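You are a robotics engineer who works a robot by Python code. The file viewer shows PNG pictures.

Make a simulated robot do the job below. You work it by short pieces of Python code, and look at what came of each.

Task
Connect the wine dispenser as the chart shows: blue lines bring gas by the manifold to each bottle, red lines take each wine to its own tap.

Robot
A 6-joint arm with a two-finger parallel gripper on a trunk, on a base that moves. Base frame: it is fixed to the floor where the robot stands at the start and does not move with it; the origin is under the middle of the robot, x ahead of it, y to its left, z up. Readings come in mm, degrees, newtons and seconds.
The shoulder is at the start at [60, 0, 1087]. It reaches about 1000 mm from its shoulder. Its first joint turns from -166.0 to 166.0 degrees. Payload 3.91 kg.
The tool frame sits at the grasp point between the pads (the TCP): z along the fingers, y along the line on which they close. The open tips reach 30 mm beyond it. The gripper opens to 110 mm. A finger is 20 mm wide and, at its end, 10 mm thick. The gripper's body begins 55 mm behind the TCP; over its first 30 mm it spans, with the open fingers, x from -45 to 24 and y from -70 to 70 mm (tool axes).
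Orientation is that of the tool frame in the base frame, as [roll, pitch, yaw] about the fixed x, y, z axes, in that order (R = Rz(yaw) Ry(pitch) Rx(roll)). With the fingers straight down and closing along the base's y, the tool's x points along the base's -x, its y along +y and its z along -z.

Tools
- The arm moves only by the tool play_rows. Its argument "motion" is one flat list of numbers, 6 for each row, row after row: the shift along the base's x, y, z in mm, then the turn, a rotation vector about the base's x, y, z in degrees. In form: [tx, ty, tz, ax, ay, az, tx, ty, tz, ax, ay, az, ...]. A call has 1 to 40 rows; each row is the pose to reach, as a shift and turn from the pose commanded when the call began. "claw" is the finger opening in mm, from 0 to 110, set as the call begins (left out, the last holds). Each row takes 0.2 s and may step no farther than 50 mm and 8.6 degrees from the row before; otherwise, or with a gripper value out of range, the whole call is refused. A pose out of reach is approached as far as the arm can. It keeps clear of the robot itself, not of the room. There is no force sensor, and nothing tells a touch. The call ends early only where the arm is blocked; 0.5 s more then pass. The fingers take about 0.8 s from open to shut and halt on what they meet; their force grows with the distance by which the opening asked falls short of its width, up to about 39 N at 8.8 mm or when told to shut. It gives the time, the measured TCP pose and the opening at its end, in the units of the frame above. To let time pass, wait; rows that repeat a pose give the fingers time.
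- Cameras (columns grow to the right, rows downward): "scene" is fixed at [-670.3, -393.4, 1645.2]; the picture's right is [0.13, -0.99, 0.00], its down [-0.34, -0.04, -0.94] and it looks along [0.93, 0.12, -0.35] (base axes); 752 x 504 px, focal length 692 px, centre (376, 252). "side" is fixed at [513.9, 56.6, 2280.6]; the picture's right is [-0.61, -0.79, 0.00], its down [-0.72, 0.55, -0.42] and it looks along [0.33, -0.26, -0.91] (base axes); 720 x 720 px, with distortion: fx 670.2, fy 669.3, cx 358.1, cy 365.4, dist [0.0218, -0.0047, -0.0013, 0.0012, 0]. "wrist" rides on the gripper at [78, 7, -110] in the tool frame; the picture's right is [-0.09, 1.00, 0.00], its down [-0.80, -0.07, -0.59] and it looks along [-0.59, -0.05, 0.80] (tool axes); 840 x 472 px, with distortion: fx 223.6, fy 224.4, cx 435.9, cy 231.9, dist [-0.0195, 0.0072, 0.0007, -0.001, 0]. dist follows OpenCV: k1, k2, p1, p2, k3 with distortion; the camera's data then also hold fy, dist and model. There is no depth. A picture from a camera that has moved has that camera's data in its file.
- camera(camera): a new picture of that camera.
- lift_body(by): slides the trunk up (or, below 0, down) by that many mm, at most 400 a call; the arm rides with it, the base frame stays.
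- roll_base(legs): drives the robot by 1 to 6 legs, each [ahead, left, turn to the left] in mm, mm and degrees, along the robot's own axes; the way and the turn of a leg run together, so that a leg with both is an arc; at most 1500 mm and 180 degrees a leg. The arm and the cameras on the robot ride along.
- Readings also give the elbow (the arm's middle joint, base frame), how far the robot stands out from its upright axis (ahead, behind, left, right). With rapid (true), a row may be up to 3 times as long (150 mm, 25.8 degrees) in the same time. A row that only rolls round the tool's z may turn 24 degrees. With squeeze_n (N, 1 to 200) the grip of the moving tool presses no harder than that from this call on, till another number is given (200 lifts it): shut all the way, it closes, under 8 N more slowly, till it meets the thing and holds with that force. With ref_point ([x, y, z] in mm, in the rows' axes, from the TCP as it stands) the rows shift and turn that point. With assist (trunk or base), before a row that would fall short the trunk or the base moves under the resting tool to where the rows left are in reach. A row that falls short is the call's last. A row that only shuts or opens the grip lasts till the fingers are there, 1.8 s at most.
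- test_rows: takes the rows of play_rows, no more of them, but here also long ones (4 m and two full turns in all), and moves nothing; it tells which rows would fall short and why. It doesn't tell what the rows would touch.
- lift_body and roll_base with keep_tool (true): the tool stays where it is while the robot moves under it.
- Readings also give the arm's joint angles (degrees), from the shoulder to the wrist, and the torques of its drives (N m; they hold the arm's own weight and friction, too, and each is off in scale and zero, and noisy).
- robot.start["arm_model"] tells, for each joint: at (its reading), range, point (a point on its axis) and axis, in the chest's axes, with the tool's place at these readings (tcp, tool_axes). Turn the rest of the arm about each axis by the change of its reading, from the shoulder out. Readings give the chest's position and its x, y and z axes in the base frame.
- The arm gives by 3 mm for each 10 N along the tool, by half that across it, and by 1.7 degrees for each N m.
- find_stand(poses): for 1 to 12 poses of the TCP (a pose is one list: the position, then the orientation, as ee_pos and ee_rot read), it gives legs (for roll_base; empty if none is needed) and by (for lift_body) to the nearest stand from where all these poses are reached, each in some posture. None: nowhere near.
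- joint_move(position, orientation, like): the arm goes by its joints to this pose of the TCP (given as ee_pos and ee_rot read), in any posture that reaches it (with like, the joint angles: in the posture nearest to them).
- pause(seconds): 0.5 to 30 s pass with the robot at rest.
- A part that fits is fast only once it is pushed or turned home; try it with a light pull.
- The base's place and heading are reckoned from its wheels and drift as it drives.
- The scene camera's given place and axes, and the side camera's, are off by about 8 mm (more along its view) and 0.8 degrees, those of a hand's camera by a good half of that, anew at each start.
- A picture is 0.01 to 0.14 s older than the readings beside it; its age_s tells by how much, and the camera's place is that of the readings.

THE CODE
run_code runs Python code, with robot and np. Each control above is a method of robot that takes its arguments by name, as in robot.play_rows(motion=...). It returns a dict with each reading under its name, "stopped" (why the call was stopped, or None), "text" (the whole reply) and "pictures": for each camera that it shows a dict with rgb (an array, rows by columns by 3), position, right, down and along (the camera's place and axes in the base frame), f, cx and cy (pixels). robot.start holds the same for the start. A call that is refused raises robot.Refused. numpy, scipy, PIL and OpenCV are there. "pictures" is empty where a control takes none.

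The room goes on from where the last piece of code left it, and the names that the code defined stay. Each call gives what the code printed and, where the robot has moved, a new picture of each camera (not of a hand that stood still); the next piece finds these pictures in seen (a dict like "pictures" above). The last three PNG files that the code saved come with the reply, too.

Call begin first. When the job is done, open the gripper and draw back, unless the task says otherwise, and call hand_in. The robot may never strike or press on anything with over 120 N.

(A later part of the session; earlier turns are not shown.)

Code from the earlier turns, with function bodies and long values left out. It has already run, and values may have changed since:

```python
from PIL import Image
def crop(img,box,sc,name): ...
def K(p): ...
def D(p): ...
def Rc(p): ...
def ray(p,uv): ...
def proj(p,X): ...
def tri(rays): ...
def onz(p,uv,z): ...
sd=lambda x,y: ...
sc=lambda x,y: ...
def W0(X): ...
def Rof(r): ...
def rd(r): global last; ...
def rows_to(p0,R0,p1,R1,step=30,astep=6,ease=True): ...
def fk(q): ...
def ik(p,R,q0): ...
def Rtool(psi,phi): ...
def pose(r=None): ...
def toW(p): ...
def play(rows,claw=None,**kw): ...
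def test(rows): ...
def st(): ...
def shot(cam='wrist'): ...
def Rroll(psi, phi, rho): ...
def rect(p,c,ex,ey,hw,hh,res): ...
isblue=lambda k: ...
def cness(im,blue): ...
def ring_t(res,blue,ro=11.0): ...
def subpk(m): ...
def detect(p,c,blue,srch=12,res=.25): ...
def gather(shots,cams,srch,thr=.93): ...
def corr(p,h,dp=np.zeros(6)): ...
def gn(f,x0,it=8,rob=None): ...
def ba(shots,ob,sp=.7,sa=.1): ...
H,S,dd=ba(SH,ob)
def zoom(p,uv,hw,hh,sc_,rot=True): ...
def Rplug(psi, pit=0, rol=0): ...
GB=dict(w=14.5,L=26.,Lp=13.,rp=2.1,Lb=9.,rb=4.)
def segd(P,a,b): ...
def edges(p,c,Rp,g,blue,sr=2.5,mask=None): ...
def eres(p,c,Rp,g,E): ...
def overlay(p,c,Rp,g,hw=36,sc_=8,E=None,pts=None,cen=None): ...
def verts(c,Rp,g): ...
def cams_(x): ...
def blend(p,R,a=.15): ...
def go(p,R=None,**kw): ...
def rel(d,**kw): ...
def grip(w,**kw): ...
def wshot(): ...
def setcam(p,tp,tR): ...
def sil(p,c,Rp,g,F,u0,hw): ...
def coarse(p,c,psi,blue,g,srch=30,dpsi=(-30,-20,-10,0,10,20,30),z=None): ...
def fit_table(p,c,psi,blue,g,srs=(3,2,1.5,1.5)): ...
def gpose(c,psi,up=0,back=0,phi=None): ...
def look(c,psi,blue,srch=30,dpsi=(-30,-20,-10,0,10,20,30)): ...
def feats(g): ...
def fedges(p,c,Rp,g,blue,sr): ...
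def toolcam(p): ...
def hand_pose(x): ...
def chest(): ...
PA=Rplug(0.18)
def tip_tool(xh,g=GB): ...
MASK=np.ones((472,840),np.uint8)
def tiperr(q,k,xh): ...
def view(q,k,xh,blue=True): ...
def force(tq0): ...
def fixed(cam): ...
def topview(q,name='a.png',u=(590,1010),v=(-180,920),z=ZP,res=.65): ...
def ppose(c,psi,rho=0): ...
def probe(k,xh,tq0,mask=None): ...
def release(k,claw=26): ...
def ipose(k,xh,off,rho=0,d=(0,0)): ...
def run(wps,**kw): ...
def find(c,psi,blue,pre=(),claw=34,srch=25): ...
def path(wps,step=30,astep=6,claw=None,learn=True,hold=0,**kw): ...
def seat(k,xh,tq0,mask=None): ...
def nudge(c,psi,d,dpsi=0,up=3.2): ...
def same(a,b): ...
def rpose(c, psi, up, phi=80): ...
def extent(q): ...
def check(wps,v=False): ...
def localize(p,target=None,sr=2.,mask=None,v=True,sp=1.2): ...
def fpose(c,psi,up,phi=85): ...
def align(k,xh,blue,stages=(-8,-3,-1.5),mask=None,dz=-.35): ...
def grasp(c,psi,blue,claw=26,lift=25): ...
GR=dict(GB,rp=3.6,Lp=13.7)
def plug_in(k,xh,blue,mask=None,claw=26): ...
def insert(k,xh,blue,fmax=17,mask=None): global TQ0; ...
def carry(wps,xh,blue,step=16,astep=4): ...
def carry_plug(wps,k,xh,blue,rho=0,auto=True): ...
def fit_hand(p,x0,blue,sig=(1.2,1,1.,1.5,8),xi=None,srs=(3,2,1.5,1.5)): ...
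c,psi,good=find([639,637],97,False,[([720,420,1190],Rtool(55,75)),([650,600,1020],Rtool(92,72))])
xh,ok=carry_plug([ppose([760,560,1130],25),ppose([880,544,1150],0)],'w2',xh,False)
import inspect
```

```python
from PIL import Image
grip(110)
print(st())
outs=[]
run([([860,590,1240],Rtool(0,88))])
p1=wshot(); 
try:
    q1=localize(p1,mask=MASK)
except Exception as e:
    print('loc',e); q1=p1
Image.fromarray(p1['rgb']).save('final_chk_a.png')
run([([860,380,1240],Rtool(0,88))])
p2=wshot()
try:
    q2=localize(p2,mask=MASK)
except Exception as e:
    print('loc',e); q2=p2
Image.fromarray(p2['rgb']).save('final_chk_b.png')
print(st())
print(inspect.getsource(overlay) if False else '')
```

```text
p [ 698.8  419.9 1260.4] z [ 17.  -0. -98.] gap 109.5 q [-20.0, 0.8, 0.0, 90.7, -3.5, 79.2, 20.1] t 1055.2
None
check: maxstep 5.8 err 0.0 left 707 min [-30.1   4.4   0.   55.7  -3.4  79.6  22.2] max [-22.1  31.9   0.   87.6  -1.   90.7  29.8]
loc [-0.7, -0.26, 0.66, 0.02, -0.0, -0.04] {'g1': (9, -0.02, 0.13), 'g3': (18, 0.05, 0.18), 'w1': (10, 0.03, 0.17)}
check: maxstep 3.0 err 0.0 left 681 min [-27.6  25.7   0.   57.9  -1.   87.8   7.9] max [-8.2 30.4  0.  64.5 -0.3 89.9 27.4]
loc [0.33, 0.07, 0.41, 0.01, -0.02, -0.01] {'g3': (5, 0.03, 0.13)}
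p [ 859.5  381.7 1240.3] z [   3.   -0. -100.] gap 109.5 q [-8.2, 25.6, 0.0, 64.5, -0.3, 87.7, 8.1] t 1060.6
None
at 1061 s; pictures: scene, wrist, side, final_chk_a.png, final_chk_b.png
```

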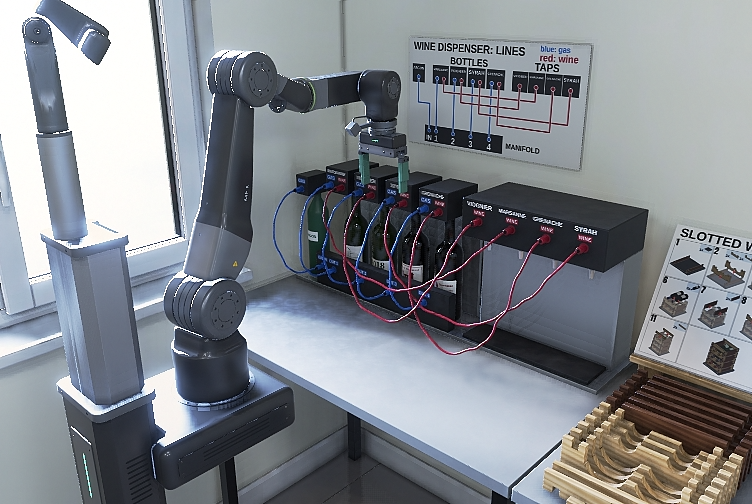

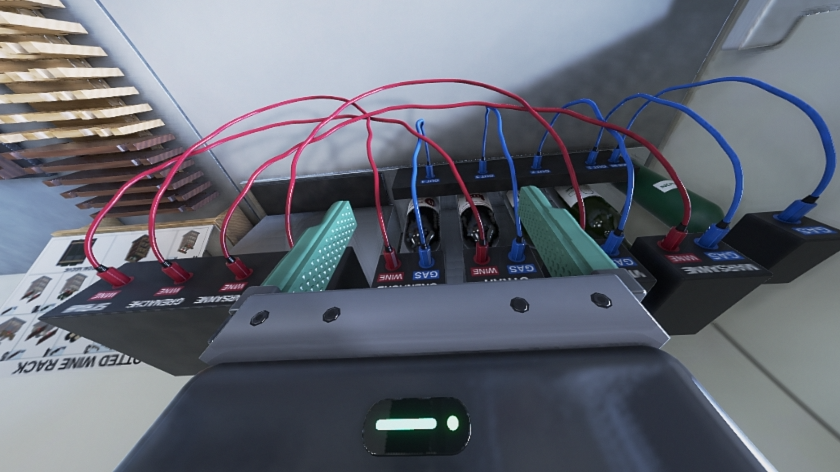

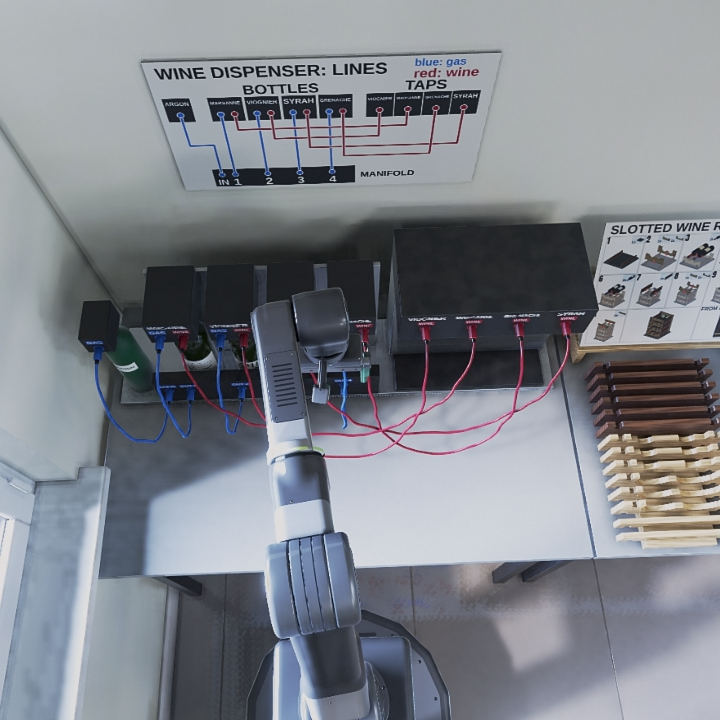

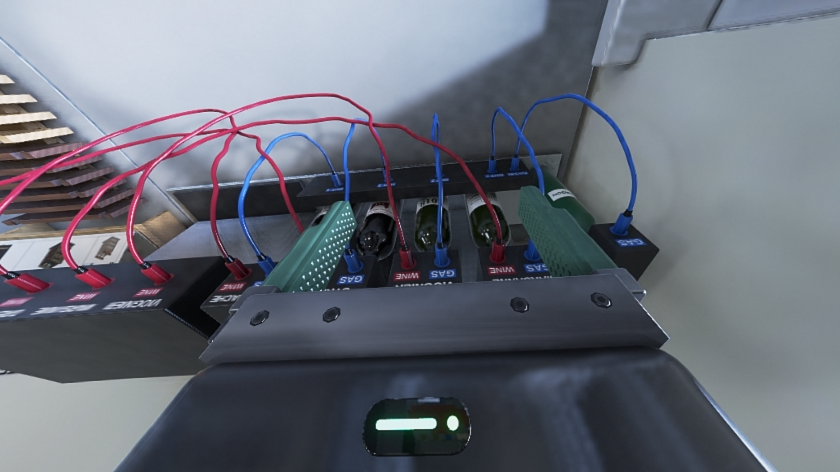

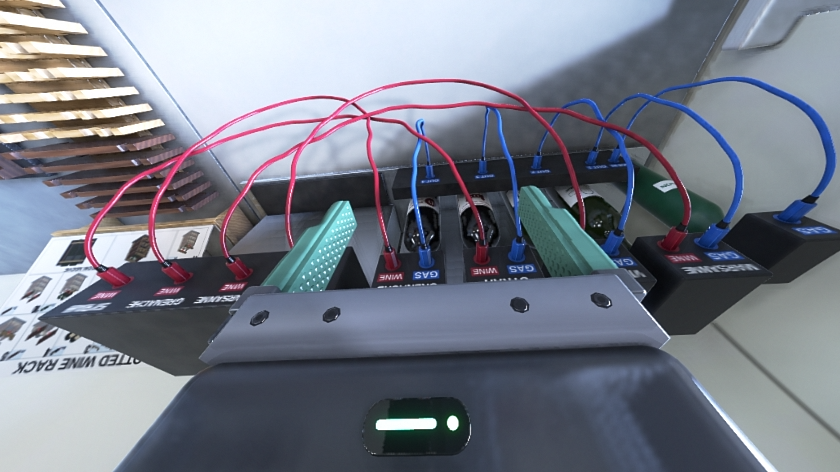

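```python
def tile(q,keys,hw=22,sc=10):
    ims=[]
    for k in keys:
        g=GR if k[0] in 'wt' else GB
        o=overlay(q,np.array(S[k])-PA[:,0]*g['L']/2,PA,g,hw=hw,sc_=sc)
        ims.append(np.array(o))
    return ims
a=tile(q2,['argon','g1','w1','g2','g3','w3','g4','w4'])
b=tile(q2,['t2','t3','t4'])+tile(q1,['t1','w2','g2','w1','argon'])
print([x.shape for x in a+b], GB, GR)
def grid(ims,n):
    rows=[np.hstack(ims[i:i+n]) for i in range(0,len(ims),n)]
    return np.vstack(rows)
Image.fromarray(grid(a,4)).save('final_tiles_a.png')
Image.fromarray(grid(b,4)).save('final_tiles_b.png')
```

```text
[(440, 440, 3), (440, 440, 3), (440, 440, 3), (440, 440, 3), (440, 440, 3), (440, 440, 3), (440, 440, 3), (440, 440, 3), (440, 440, 3), (440, 440, 3), (440, 440, 3), (440, 440, 3), (440, 440, 3), (440, 440, 3), (440, 440, 3), (440, 440, 3)] {'w': 13.8, 'L': 25.8, 'Lp': 12.0, 'rp': 2.1, 'Lb': 8.0, 'rb': 4.2, 'h': 13.8, 'rc': 2.3} {'w': 13.8, 'L': 25.8, 'Lp': 13.7, 'rp': 3.6, 'Lb': 8.0, 'rb': 4.2, 'h': 13.8, 'rc': 2.3}
at 1061 s; pictures: final_tiles_a.png, final_tiles_b.png
```

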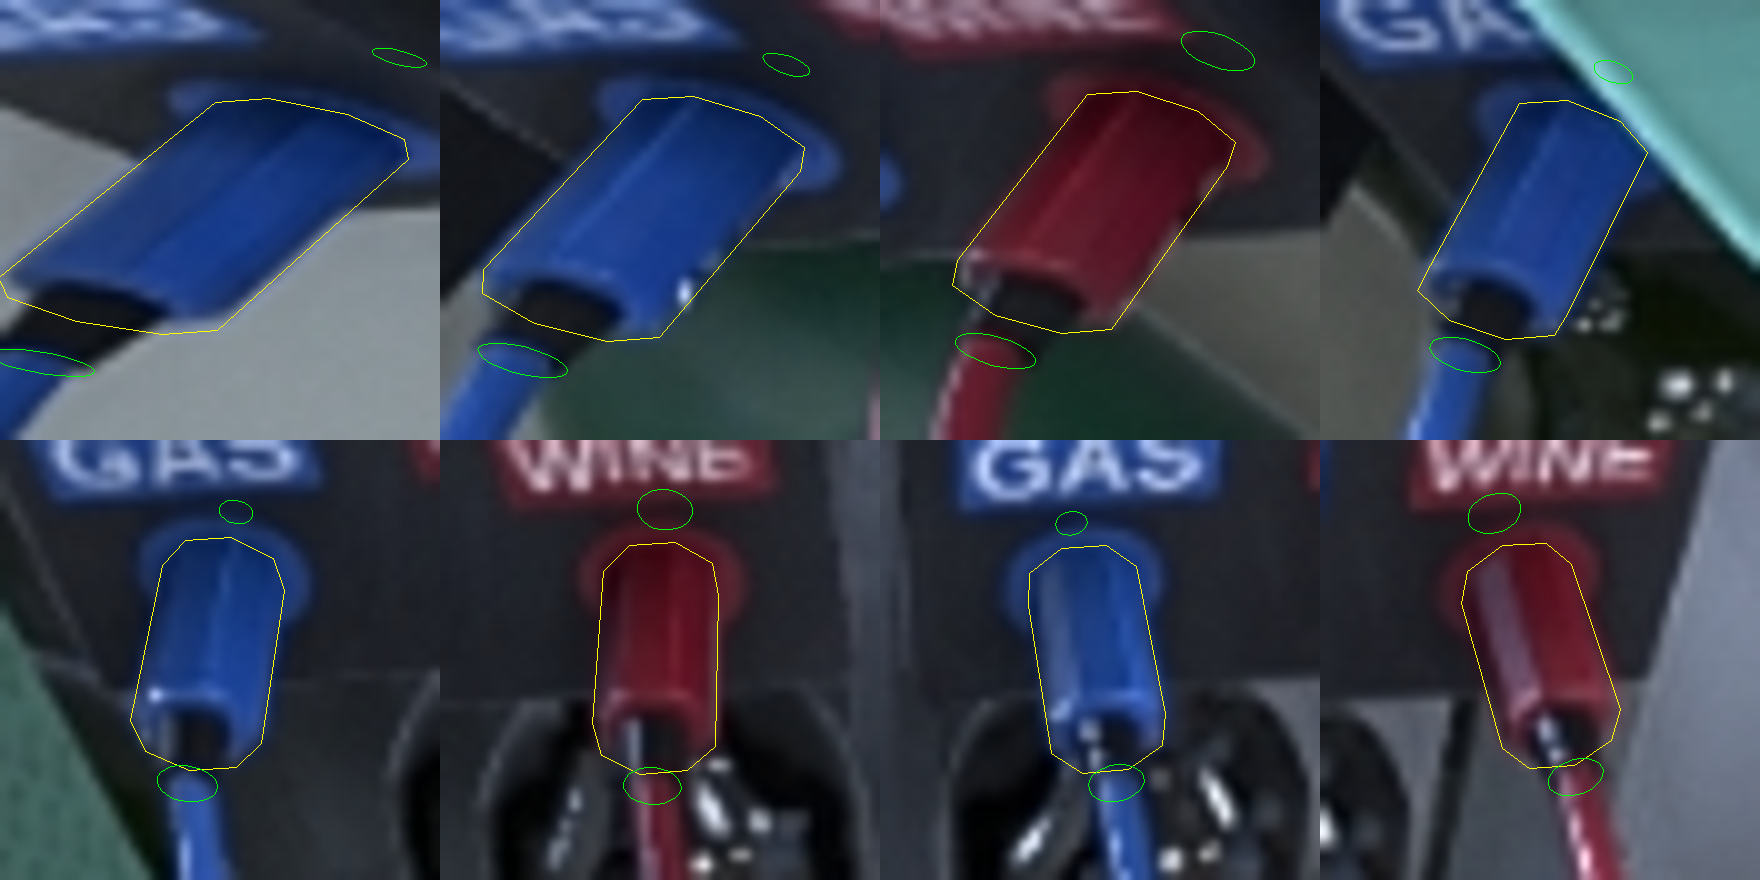

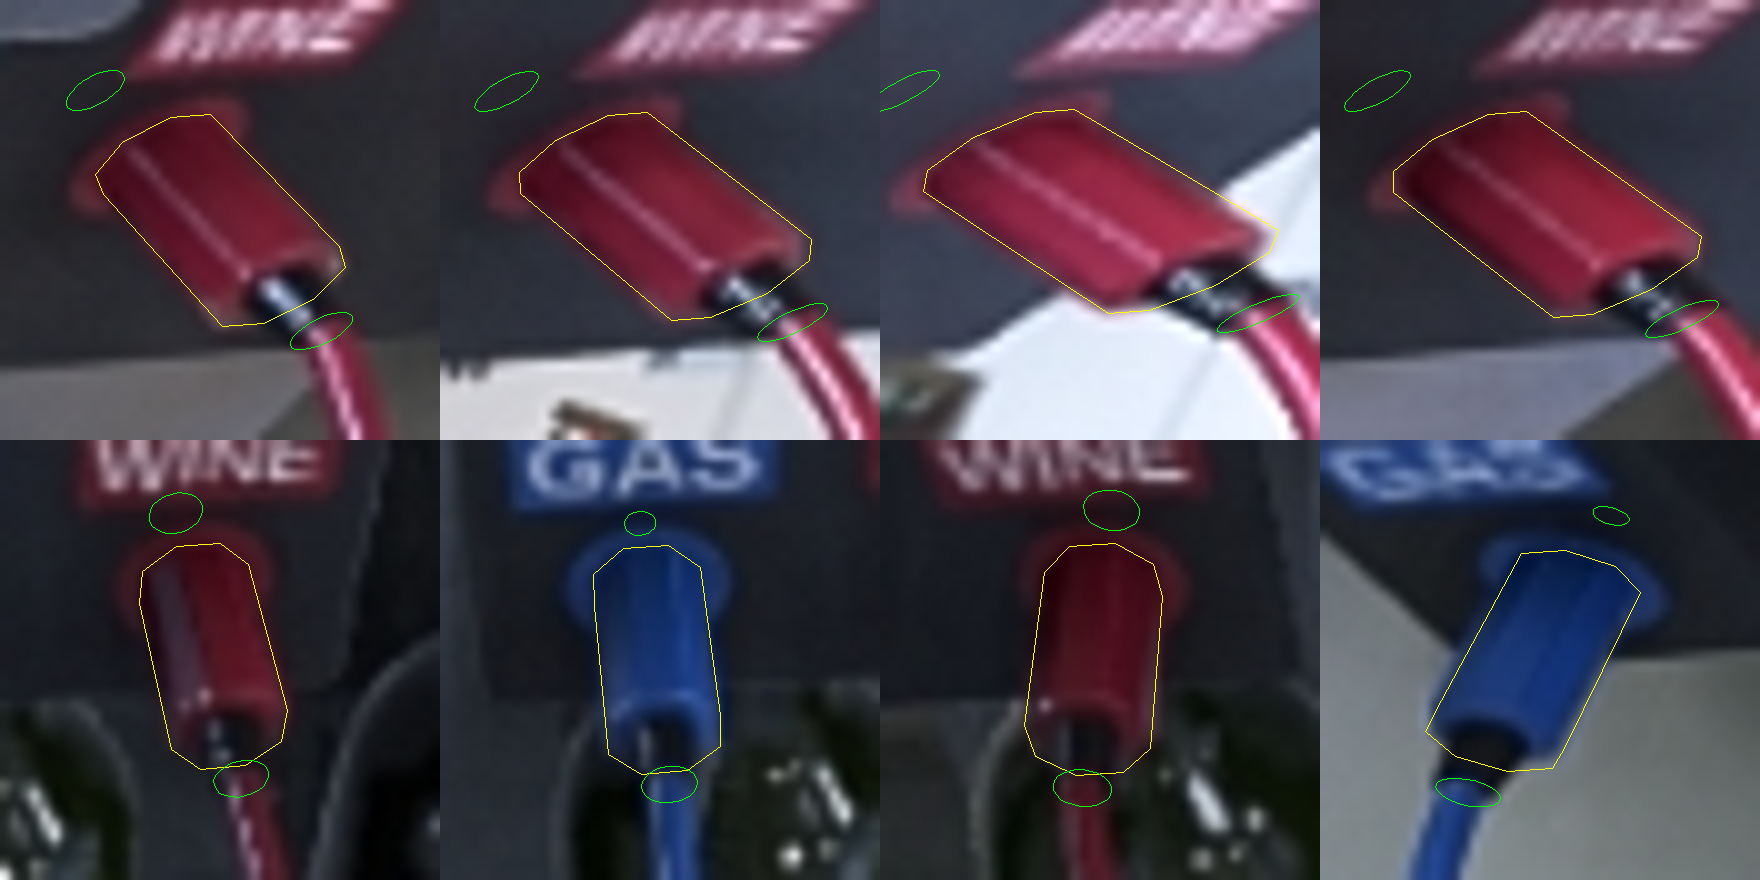

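```python
run([([740,480,1240],Rtool(0,88)),([730,600,1100],Rtool(0,80)),([730,620,1010],Rtool(0,72))])
p3=wshot()
try:
    q3=localize(p3,mask=MASK)
except Exception as e:
    print('loc',e); q3=p3
a=tile(q3,['in','o1','o2','o3','o4'],hw=16,sc=11)
b=tile(q1,['in','o1','o2'],hw=16,sc=11)+tile(q2,['o3','o4'],hw=16,sc=11)
Image.fromarray(grid(a+b,5)).save('final_tiles_c.png')
print(st())
```

```text
check: maxstep 6.8 err 0.0 left 712 min [-46.1  11.8   0.   67.9 -24.5  32.5  10.2] max [-10.5  29.8   0.  107.3  -0.4  86.9  65.3]
no rings
p [ 729.8  621.6 1012. ] z [ 31.  -0. -95.] gap 109.5 q [-46.1, 29.5, 0.0, 107.2, -24.2, 33.0, 64.9] t 1065.1
None
at 1065 s; pictures: scene, wrist, side, final_tiles_c.png
```

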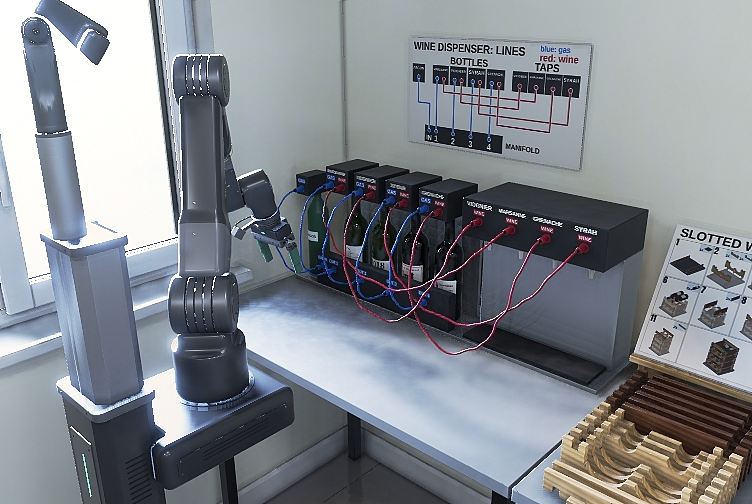

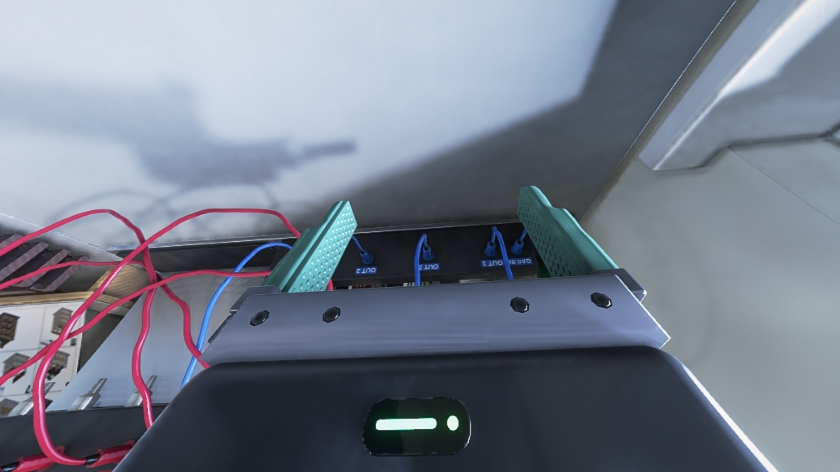

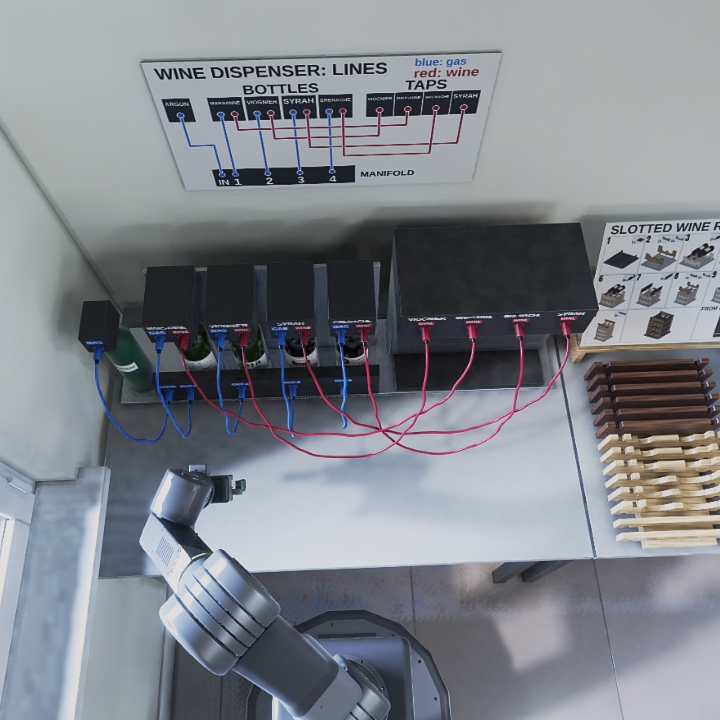

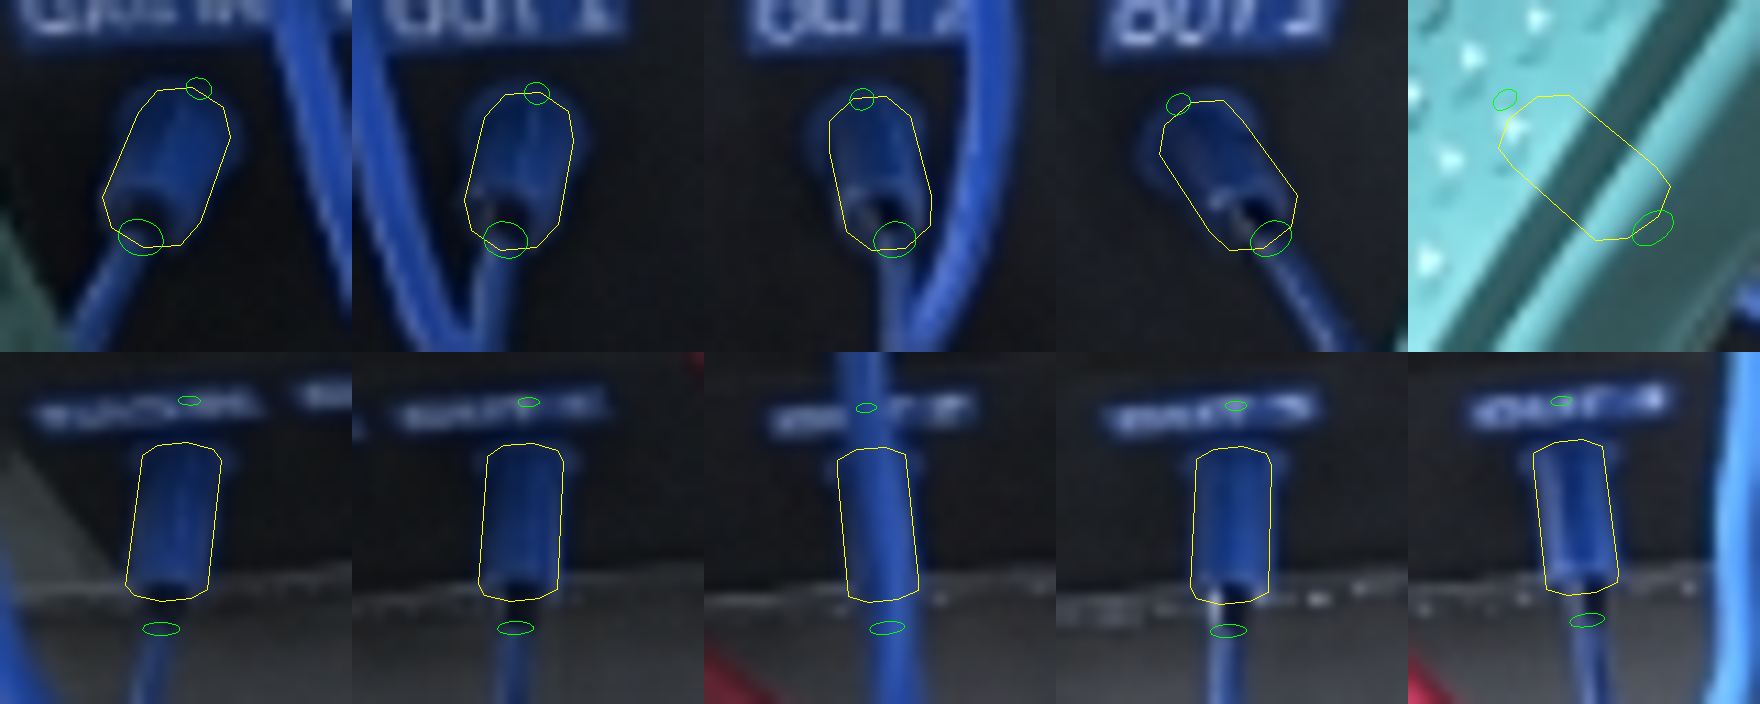

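```python
run([([720,590,1120],Rtool(0,80)),([680,450,1260],Rtool(0,88))])
robot.pause(seconds=5)
print(st())
s=robot.camera(camera='side')['pictures']['side']['rgb']
c=robot.camera(camera='scene')['pictures']['scene']['rgb']
Image.fromarray(s).crop((60,40,620,480)).resize((1680,1320),Image.LANCZOS).save('final_side.png')
Image.fromarray(c).crop((260,20,660,380)).resize((1400,1260),Image.LANCZOS).save('final_scene.png')
```

```text
check: maxstep 6.8 err 0.0 left 710 min [-45.2   2.6   0.   88.  -18.1  38.9  24.1] max [-24.3  26.3   0.  104.7  -0.8  87.5  58.1]
p [ 679.2  448.2 1259.7] z [   4.    0. -100.] gap 109.5 q [-24.0, 2.2, 0.0, 88.4, -0.8, 87.2, 23.6] t 1068.1
None
at 1073 s; pictures: scene, wrist, side, final_side.png, final_scene.png
```

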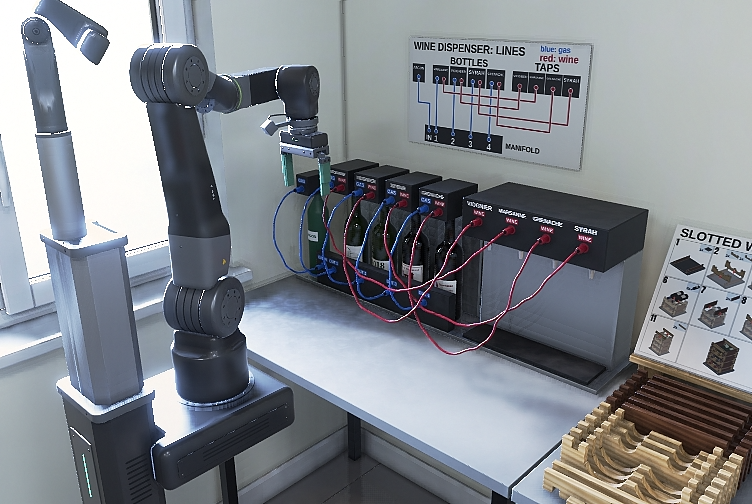

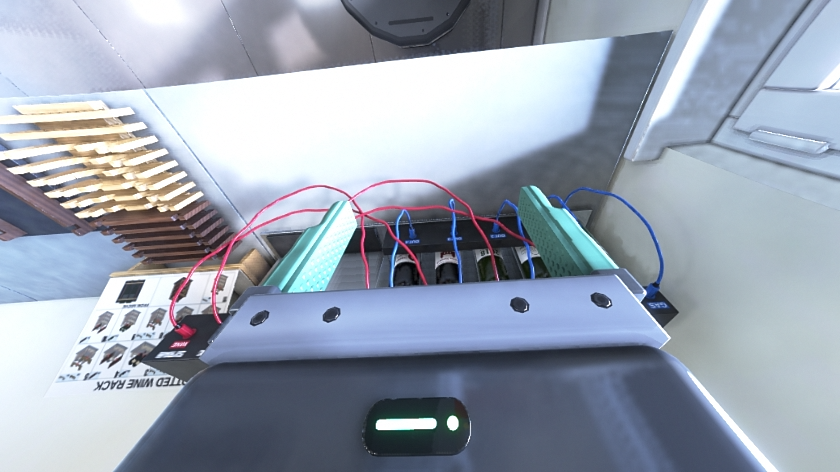

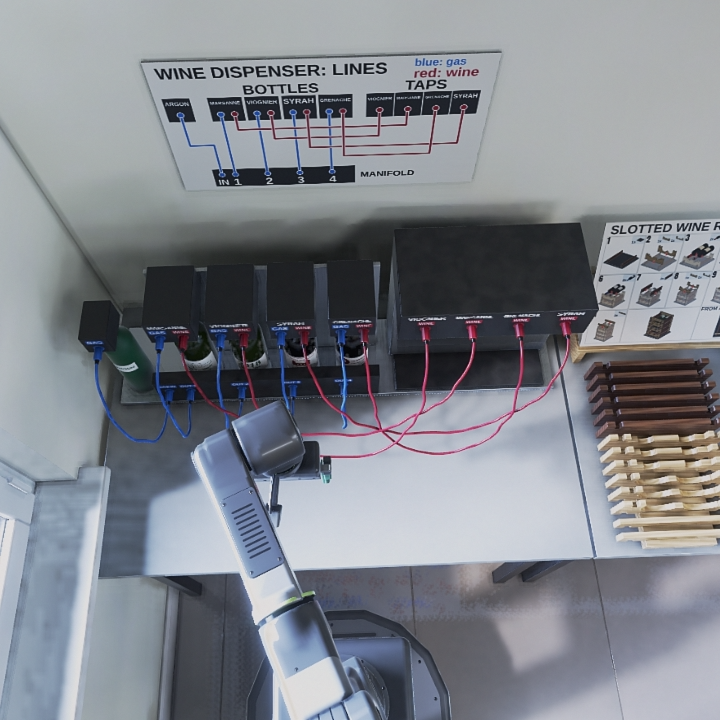

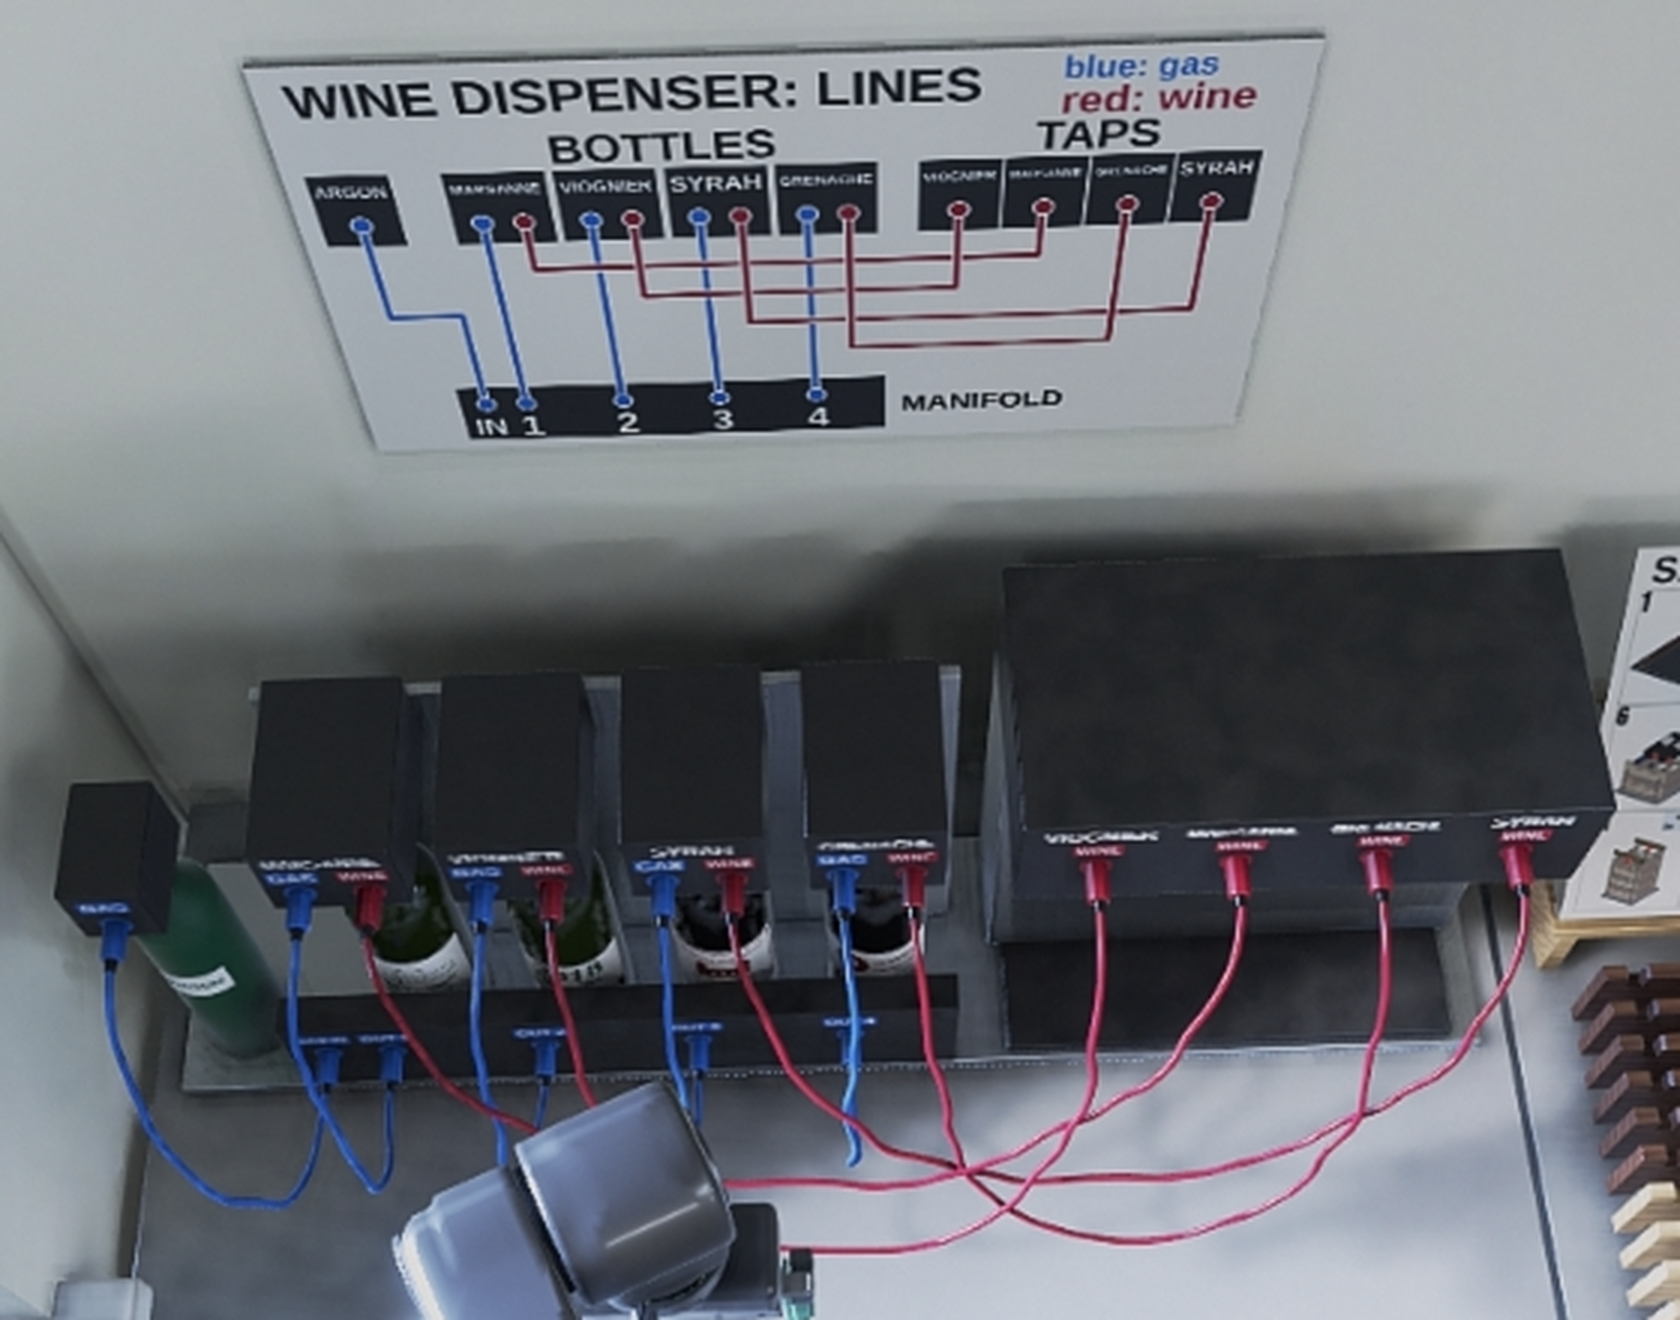

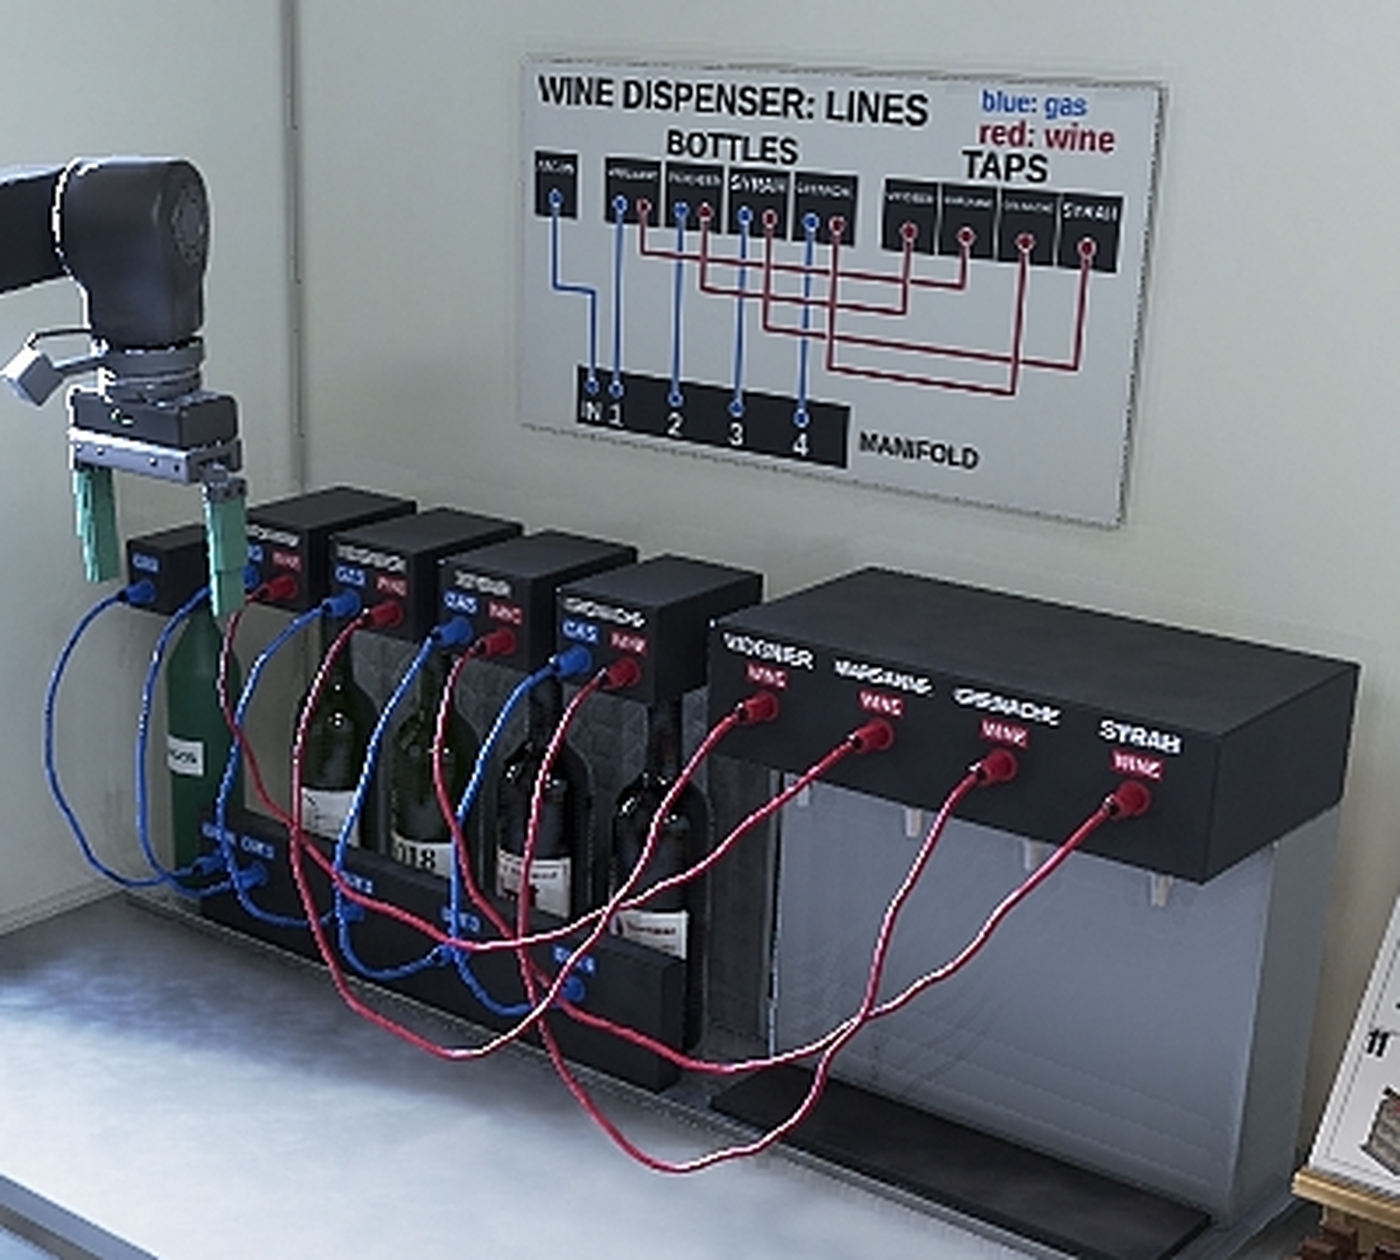

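Request:
hand_in()

```text
Handed in.
```

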